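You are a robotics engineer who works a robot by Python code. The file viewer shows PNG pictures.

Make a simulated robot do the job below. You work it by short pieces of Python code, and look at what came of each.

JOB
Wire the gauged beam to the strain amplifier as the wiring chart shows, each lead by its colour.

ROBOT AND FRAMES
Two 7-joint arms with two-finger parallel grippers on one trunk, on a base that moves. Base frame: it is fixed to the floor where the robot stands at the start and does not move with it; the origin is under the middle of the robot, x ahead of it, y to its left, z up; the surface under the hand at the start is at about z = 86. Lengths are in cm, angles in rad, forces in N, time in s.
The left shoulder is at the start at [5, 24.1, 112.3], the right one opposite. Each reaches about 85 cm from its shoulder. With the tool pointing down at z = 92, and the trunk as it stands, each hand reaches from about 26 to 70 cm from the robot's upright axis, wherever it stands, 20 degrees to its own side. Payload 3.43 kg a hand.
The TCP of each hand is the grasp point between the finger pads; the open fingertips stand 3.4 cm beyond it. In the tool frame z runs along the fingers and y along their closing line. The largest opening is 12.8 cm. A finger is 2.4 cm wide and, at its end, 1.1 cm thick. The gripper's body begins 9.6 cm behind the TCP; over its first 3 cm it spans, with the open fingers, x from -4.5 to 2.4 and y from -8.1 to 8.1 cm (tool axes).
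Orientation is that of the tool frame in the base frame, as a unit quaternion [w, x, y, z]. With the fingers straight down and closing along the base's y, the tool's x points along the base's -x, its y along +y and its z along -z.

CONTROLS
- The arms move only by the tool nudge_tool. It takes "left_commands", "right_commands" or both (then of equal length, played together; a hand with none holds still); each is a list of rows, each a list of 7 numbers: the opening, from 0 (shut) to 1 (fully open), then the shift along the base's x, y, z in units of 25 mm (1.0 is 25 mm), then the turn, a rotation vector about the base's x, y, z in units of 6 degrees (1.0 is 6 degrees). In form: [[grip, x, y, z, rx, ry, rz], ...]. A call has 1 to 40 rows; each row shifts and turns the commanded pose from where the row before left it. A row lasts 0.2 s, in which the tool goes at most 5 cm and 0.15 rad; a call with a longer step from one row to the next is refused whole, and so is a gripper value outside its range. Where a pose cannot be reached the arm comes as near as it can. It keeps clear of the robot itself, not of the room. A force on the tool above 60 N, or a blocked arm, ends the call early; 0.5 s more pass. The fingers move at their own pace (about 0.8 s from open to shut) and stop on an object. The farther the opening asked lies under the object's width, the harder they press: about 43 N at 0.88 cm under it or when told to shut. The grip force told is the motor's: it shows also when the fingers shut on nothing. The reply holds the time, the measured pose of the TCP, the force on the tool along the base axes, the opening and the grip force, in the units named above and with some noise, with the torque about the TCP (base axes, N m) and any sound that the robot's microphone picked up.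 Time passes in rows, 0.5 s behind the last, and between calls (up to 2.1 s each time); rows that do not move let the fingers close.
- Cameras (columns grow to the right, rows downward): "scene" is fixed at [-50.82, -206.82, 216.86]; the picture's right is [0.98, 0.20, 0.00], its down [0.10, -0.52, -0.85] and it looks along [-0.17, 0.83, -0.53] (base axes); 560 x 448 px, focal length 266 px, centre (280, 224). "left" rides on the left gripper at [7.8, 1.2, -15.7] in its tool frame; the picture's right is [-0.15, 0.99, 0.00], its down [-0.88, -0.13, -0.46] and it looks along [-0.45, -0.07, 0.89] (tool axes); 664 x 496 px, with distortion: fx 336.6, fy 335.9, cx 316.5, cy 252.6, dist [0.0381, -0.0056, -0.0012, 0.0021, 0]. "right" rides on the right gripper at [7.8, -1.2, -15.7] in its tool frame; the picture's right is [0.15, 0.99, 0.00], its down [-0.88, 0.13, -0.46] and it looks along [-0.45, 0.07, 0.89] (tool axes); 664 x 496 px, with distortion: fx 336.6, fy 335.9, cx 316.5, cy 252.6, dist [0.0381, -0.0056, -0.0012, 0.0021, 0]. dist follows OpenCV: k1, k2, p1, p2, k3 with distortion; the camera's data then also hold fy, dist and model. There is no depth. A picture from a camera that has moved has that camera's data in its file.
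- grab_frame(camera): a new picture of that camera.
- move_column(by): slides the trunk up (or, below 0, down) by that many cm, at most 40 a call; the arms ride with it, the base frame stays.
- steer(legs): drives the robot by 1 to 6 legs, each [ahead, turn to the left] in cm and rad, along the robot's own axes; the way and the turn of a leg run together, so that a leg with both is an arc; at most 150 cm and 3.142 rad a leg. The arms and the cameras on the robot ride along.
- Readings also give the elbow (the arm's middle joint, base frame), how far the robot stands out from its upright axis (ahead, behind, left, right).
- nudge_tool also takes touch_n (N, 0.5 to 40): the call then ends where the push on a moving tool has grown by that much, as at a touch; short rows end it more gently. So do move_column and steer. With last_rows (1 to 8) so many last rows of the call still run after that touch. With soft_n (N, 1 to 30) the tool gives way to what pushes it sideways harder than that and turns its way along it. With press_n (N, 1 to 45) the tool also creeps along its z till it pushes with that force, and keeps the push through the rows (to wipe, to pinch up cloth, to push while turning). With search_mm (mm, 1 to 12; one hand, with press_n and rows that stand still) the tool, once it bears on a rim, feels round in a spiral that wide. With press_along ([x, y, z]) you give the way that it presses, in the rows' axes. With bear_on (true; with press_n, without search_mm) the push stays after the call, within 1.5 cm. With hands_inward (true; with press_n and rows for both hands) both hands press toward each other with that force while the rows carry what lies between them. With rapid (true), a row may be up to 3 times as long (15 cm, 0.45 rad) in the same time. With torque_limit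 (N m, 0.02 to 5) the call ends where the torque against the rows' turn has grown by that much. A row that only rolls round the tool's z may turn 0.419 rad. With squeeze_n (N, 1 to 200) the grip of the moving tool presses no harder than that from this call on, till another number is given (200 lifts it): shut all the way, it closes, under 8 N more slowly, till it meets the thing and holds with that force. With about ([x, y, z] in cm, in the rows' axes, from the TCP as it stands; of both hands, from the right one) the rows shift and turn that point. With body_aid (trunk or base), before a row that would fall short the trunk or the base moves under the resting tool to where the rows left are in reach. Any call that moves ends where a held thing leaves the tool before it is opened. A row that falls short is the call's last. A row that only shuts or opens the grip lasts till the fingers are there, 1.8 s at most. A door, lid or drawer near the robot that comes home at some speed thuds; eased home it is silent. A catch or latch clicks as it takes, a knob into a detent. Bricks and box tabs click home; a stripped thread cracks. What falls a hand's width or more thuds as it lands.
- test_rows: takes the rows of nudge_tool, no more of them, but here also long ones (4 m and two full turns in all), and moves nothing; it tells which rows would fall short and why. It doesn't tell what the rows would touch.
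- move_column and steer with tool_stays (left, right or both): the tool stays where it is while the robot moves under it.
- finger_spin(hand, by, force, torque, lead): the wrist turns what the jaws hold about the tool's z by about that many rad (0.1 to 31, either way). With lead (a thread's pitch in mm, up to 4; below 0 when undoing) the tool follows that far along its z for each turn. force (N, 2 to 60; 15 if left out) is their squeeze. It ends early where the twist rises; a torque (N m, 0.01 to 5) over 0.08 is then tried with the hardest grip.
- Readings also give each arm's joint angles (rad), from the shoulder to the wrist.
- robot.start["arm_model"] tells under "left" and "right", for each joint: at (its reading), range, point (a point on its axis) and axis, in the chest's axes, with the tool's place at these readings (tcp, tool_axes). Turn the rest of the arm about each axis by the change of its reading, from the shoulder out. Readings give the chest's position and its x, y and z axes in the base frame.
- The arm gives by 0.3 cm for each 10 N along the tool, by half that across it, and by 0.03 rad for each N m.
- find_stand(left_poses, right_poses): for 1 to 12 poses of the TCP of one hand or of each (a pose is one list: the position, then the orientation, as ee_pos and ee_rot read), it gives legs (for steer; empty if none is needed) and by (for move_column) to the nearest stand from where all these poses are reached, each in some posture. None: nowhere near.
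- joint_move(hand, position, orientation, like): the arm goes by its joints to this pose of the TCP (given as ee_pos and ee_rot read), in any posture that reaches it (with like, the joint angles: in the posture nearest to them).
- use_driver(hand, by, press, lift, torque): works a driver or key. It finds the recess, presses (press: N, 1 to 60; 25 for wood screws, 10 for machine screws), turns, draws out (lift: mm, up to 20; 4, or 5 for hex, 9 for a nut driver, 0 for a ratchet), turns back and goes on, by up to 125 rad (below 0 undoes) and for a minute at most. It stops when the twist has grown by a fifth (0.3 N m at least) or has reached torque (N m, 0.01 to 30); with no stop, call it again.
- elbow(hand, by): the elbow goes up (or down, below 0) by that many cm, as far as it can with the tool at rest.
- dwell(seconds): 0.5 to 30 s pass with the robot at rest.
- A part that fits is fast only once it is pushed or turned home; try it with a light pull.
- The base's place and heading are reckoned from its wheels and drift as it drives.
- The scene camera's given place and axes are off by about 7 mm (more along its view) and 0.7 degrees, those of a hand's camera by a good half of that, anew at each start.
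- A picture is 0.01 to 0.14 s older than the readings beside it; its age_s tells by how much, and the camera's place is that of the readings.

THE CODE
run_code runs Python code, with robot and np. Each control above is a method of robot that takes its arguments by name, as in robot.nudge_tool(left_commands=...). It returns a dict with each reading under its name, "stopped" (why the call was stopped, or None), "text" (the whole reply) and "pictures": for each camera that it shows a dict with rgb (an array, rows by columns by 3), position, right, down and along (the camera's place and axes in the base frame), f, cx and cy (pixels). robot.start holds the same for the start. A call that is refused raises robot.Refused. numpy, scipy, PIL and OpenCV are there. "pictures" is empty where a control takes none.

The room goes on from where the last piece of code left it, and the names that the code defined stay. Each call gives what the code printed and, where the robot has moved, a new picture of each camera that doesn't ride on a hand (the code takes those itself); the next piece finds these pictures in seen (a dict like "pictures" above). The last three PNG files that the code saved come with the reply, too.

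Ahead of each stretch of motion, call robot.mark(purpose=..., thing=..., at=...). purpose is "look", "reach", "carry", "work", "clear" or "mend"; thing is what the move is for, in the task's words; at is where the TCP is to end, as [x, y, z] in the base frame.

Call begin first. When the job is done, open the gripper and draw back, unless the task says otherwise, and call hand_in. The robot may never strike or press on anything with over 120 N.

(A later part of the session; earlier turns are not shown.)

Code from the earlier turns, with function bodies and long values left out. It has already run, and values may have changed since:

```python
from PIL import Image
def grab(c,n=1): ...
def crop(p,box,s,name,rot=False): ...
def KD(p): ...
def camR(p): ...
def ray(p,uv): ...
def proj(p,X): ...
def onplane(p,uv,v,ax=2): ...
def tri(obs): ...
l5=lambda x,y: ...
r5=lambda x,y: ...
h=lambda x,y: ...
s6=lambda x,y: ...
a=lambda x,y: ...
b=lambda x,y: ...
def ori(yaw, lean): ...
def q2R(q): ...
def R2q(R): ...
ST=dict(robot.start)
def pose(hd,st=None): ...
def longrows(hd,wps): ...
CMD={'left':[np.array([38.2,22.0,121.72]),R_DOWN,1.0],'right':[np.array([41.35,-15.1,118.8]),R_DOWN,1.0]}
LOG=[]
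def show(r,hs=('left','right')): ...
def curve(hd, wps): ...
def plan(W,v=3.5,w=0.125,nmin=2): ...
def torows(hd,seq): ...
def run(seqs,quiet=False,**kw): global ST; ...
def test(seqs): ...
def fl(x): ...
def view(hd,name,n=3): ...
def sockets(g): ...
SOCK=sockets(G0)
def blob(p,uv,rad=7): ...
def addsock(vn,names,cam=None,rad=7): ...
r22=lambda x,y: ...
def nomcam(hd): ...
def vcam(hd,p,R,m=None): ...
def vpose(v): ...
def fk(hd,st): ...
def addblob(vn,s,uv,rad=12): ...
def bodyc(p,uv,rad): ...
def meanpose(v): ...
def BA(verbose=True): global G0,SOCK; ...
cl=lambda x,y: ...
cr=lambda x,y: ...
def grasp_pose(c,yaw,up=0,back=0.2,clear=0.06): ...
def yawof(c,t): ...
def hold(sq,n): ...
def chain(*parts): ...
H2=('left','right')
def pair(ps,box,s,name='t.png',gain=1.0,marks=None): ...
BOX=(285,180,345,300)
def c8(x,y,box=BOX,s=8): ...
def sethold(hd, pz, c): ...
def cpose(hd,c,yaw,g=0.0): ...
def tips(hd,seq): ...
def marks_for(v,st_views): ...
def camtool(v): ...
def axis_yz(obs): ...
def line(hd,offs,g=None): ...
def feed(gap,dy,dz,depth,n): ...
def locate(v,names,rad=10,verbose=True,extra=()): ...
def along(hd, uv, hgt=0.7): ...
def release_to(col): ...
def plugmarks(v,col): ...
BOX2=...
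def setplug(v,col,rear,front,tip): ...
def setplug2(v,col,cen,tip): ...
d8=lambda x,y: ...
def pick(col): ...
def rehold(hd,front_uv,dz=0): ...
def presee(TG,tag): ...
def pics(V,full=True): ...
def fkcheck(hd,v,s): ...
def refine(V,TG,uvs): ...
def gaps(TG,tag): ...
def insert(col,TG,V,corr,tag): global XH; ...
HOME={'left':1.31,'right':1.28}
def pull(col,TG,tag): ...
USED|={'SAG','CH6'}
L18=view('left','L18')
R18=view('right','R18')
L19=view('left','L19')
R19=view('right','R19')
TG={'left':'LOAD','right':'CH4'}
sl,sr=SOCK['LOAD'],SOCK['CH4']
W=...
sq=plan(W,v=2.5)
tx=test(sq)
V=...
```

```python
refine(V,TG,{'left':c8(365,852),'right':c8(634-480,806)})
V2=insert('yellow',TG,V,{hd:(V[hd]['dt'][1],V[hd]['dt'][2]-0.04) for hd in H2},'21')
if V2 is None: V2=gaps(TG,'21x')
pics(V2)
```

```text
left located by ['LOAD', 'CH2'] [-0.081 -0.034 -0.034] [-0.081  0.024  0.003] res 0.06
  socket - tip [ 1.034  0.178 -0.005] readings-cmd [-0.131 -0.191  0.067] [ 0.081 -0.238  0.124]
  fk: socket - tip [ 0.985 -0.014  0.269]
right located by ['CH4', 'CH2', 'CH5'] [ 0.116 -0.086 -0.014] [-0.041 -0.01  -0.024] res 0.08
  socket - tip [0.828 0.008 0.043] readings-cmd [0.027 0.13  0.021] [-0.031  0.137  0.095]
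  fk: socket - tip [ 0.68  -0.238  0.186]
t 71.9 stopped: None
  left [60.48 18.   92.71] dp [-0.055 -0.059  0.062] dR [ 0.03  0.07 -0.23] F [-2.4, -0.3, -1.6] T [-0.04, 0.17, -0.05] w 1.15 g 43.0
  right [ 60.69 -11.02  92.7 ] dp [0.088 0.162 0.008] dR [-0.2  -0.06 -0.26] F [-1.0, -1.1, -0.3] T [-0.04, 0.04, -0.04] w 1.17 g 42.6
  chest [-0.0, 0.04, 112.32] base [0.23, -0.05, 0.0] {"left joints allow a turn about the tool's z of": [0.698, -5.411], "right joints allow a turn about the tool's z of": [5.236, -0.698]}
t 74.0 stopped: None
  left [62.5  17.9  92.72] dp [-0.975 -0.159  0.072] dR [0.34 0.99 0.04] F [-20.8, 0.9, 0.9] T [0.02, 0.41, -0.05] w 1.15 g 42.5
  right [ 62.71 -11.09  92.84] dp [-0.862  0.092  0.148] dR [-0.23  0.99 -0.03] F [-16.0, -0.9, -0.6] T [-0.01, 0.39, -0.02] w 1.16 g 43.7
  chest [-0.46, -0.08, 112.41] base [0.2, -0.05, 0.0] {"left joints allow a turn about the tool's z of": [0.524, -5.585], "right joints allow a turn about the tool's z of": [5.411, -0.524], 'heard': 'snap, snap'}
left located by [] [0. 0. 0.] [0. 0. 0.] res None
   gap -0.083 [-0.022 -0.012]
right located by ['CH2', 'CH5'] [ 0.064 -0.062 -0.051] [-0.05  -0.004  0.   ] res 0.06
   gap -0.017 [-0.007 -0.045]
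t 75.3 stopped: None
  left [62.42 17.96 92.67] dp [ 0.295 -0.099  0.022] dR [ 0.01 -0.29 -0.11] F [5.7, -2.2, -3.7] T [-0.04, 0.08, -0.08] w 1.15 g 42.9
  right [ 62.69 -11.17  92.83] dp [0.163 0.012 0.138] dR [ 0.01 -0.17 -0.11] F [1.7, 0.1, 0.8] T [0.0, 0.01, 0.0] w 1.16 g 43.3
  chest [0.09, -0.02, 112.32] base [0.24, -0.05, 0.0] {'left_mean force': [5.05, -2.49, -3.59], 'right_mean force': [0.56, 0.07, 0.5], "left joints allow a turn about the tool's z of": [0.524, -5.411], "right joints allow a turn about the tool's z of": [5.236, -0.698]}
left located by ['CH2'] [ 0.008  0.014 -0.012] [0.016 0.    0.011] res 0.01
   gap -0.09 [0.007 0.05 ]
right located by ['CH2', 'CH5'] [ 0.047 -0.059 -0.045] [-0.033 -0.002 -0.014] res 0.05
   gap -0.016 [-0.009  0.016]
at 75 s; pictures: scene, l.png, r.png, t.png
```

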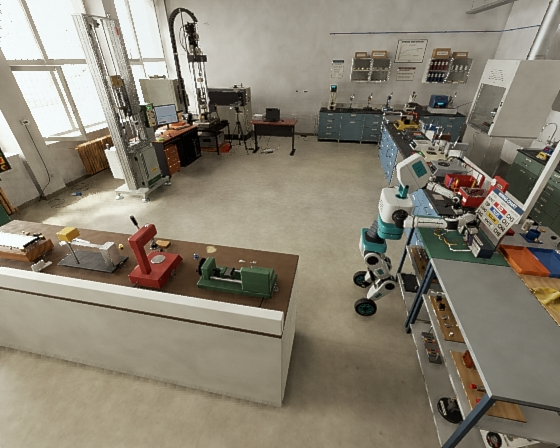

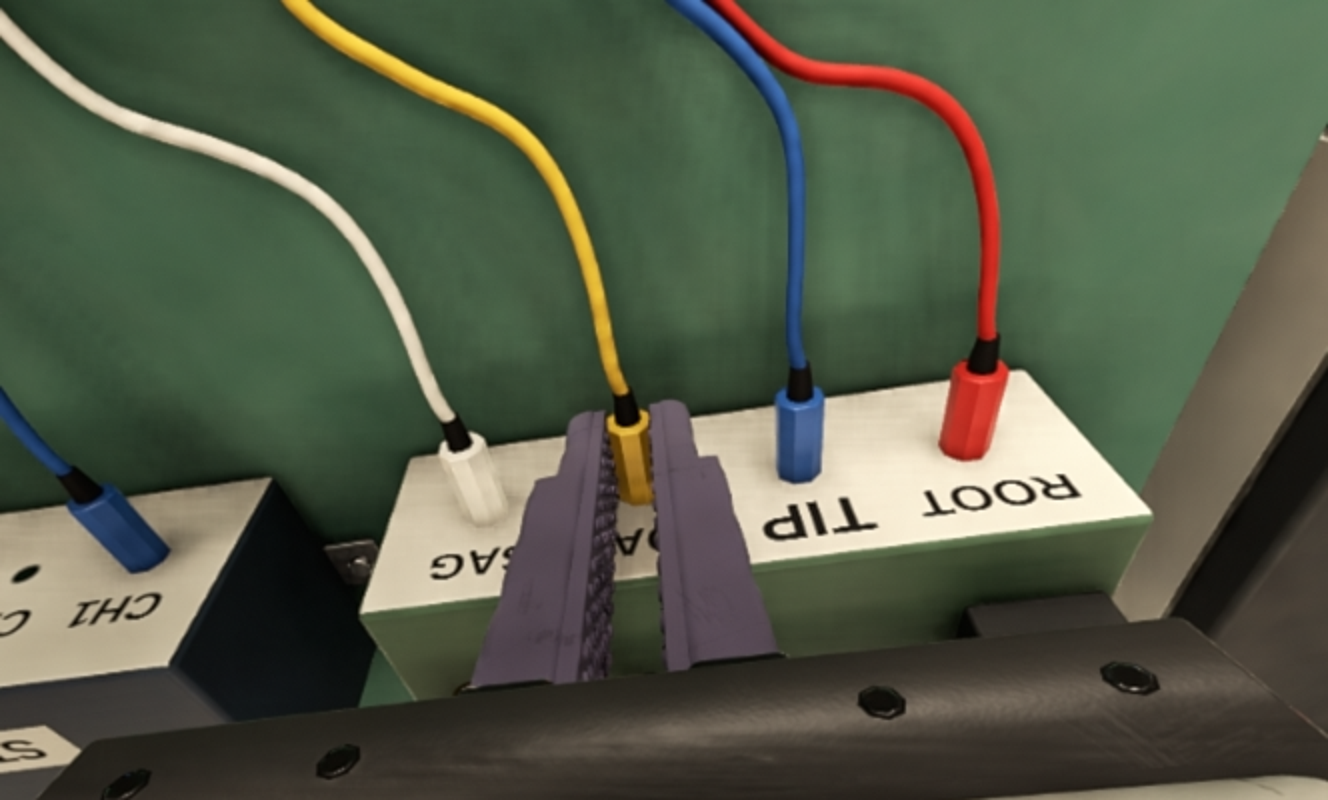

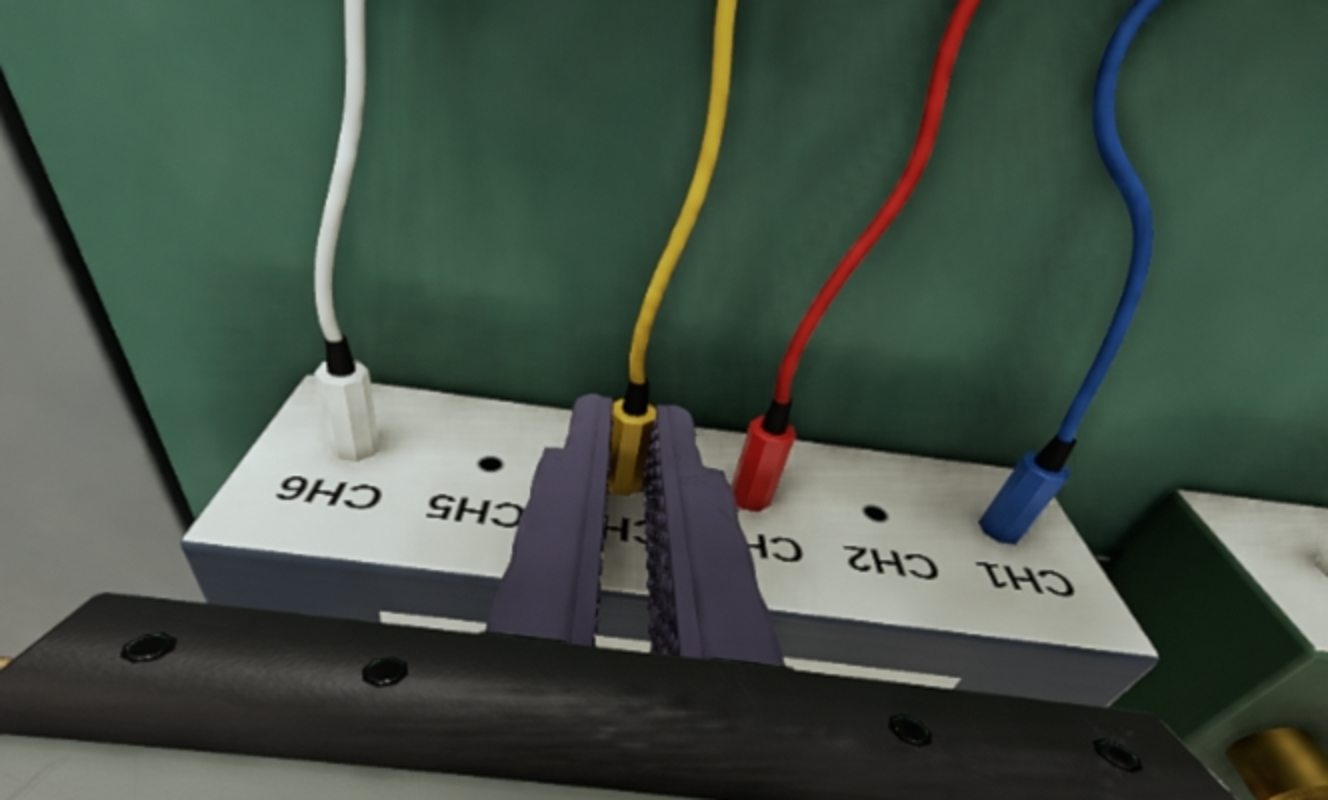

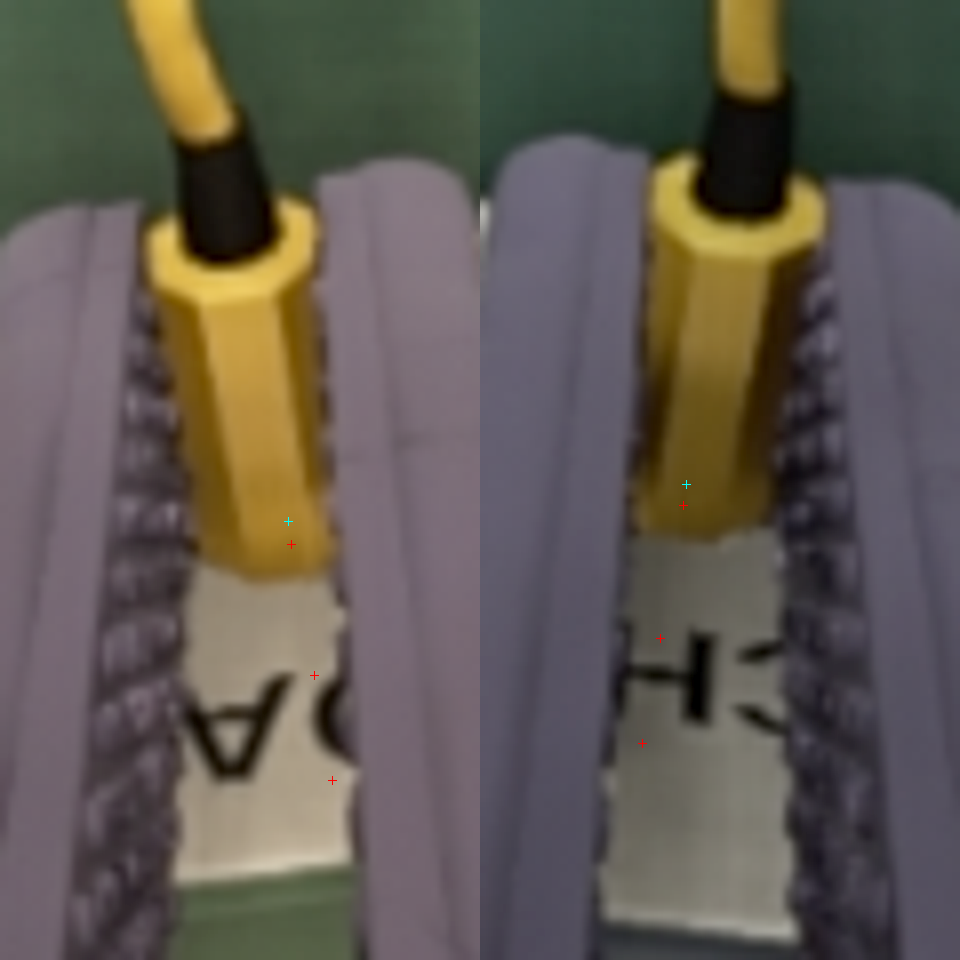

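```python
r=run({'right':line('right',[[-0.15,0,0]]*3)})
Vp=gaps(TG,'22')
if r['right_mean force'][0]>1.5 and Vp['right']['d'][0]-HOME['right']<0.06:
    END={'left':[48,20,109],'right':[48,-12,109]}
    robot.mark(purpose='clear',thing='wired beam and amplifier',at=END['left'])
    g=3.0/12.8
    run({hd:line(hd,[[0,0,0]],g) for hd in H2})
    assert min(ST[hd+'_gripper_width'] for hd in H2)>2.4
    W={hd:[(CMD[hd][0]+[-0.9,0,3],CMD[hd][1],g),(CMD[hd][0]+[-3,0,6.5],CMD[hd][1],g),(END[hd],CMD[hd][1],1.0)] for hd in H2}
    sq=plan(W,v=2.5);tx=test(sq);print(tx);assert tx.startswith('every')
    run(sq)
    USED|={'LOAD','CH4'}
    LF=view('left','LF');RF=view('right','RF')
    for v in (LF,RF): locate(v,['CH2','CH5'],6)
    mk=lambda v:[(proj(v['cam'],SOCK[s]+[dx,0,.7])[0],(0,255,255)) for s in USED for dx in (0,-2.8)]
    pair([LF],(0,0,664,400),2,'l.png');pair([RF],(0,0,664,400),2,'r.png')
    ims=[]
    for v,s in ((LF,'LOAD'),(RF,'CH4')):
        u=proj(v['cam'],SOCK[s])[0].astype(int);pair([v],(u[0]-90,u[1]-50,u[0]+130,u[1]+45),6,'t.png',1.0,[mk(v)]);ims.append(np.array(Image.open('t.png').rotate(180)))
    Image.fromarray(np.vstack(ims)).save('t.png')
    print([ (x['t'],x.get('heard'),x['stopped']) for x in LOG if x.get('heard') or x['stopped']])
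```

```text
t 76.0 stopped: None
  right [ 62.68 -11.16  92.81] dp [0.303 0.022 0.118] dR [-0.13 -0.29  0.1 ] F [4.0, 0.1, 0.2] T [0.03, -0.1, 0.04] w 1.16 g 43.5
  chest [0.1, -0.03, 112.32] base [0.23, -0.05, 0.0] {'left_mean force': [4.75, -2.66, -3.28], 'right_mean force': [4.18, -0.17, 0.9], "right joints allow a turn about the tool's z of": [5.236, -0.698]}
left located by ['CH2'] [ 0.009  0.012 -0.009] [ 0.012 -0.     0.012] res 0.01
   gap -0.089 [0.006 0.049]
right located by ['CH2', 'CH5'] [ 0.117 -0.045 -0.033] [-0.003 -0.011 -0.055] res 0.07
   gap -0.011 [-0.007  0.023]
t 77.8 stopped: None
  left [62.4  17.96 92.66] dp [ 0.275 -0.099  0.012] dR [ 0.01 -0.29 -0.11] F [-0.1, -0.5, -0.6] T [0.02, 0.0, -0.01] w 2.96 g 0.1
  right [ 62.45 -11.12  92.71] dp [0.073 0.062 0.018] dR [-0.23  0.18 -0.03] F [-1.4, -0.7, 0.3] T [-0.02, 0.0, 0.04] w 2.96 g 0.1
  chest [0.07, -0.07, 112.36] base [0.23, -0.05, 0.0] {'left_mean force': [0.22, -0.33, -0.28], 'right_mean force': [2.01, 0.17, 0.06], "left joints allow a turn about the tool's z of": [0.524, -5.411], "right joints allow a turn about the tool's z of": [5.236, -0.698]}
every row is in reach
t 80.4 stopped: None
  left [ 48.1   20.01 109.2 ] dp [0.1  0.01 0.2 ] dR [-0.1  -0.4  -0.13] F [0.3, -0.7, 0.2] T [0.02, -0.01, 0.03] w 12.79 g 0.0
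  right [ 48.02 -12.16 109.18] dp [ 0.02 -0.16  0.18] dR [ 0.01 -0.06 -0.11] F [0.5, -0.3, 0.3] T [0.0, -0.01, -0.01] w 12.79 g 0.2
  chest [0.08, -0.07, 112.31] base [0.23, -0.05, 0.0] {"left joints allow a turn about the tool's z of": [0.873, -5.411], "right joints allow a turn about the tool's z of": [5.411, -1.047]}
left located by ['CH5'] [ 0.005 -0.031  0.04 ] [-0.118 -0.042 -0.02 ] res 0.03
right located by ['CH2', 'CH5'] [-0.02  -0.037 -0.033] [-0.035  0.053 -0.047] res 0.04
[(21.7, 'snap, snap', None), (38.9, 'snap, snap', None), (56.5, 'snap, snap', None), (74.0, 'snap, snap', None)]
at 80 s; pictures: scene, l.png, r.png, t.png
```

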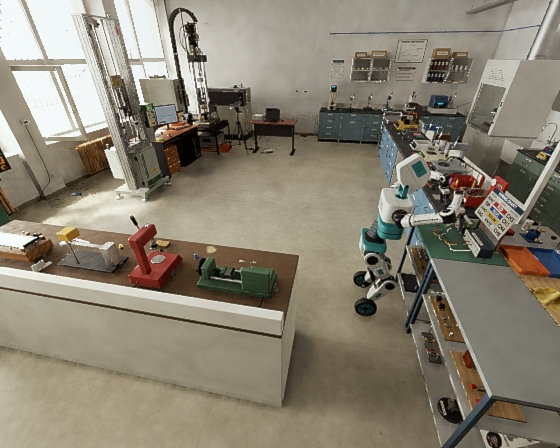

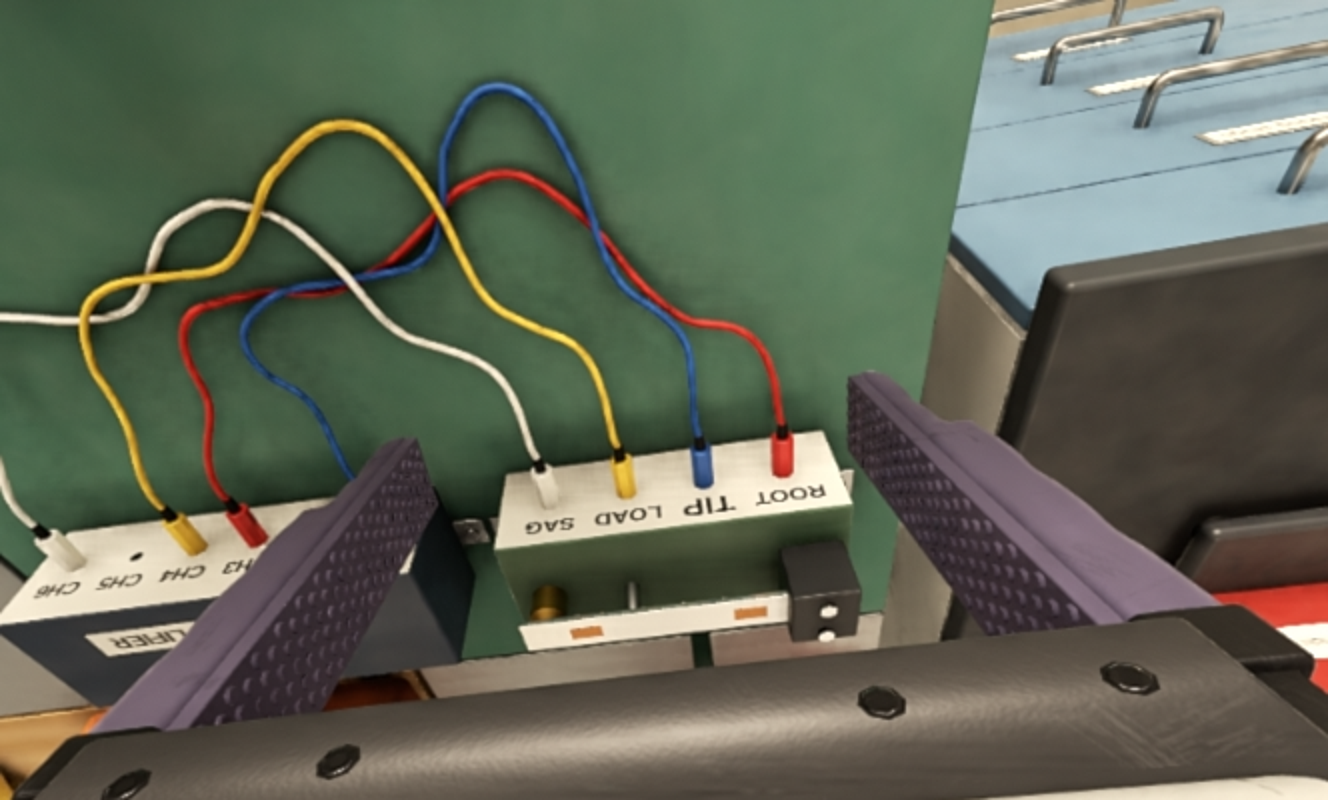

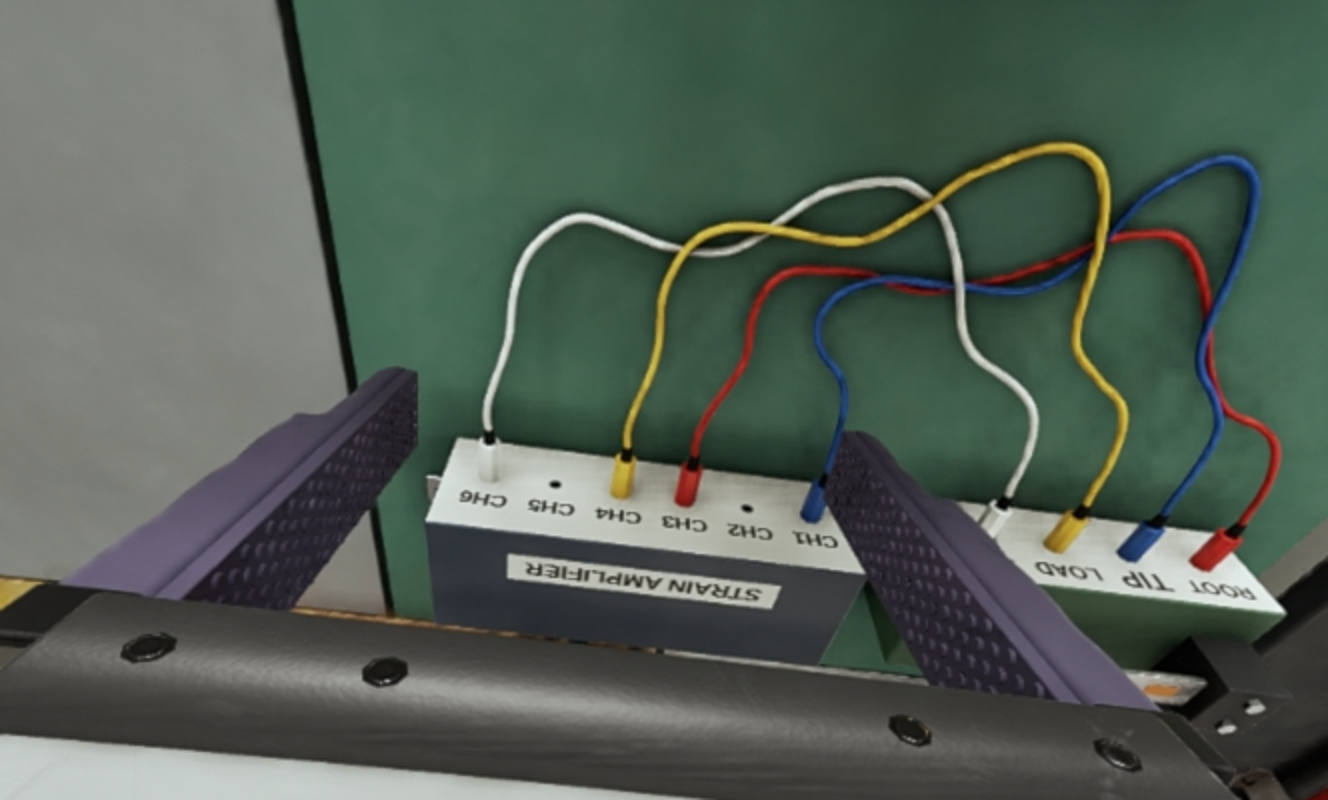

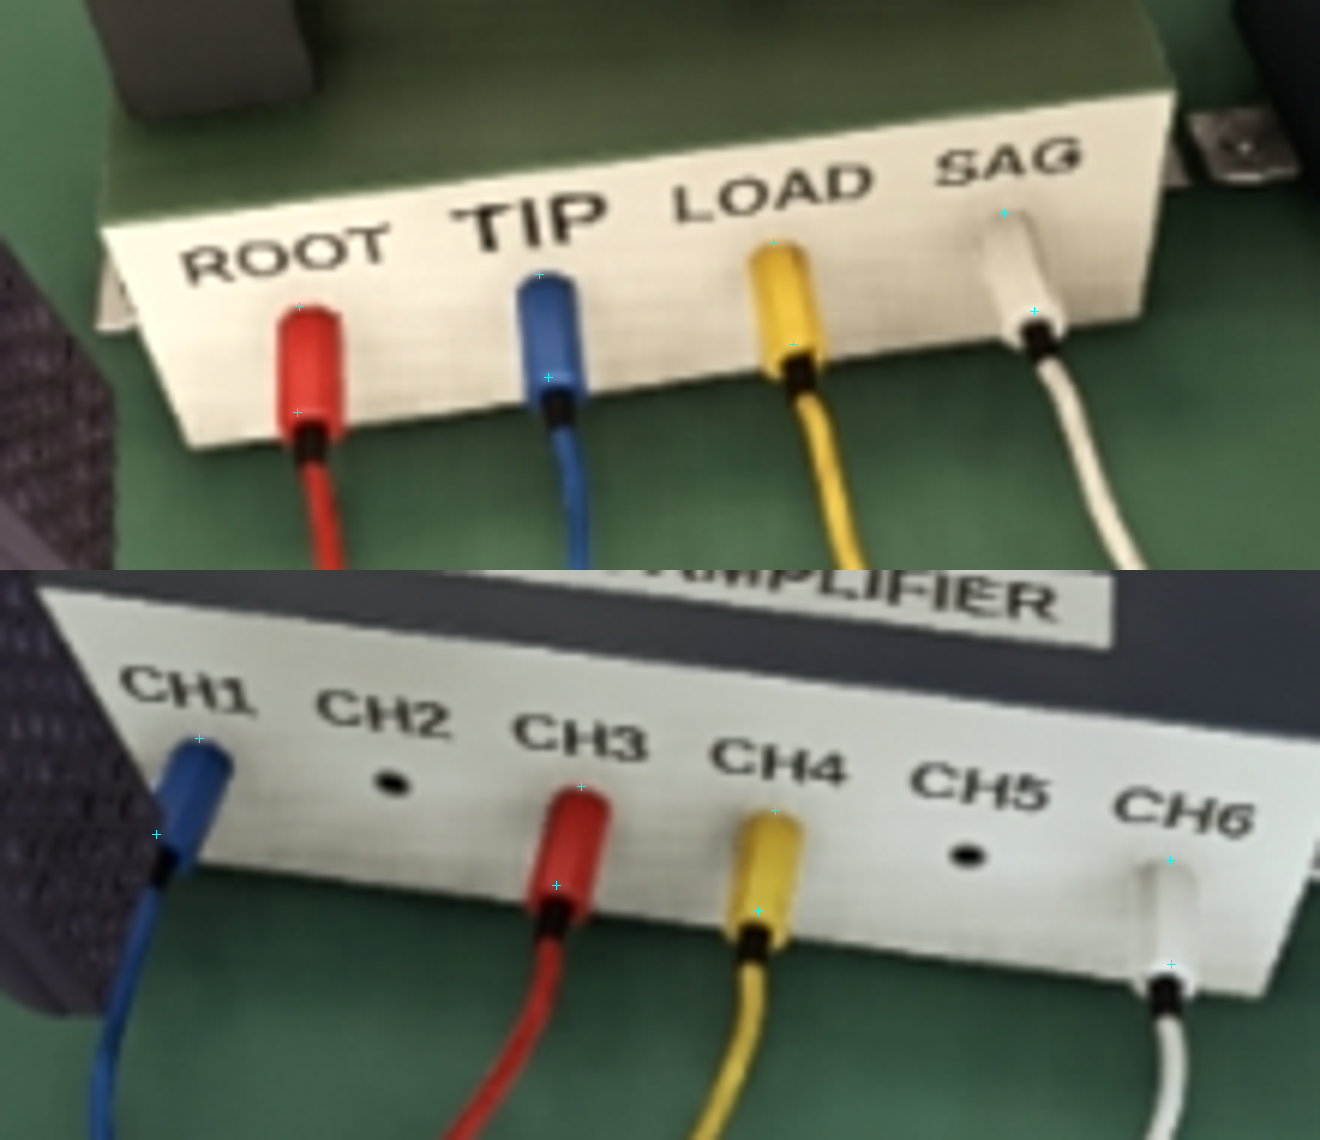

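Request:
hand_in()

```text
Handed in.
```

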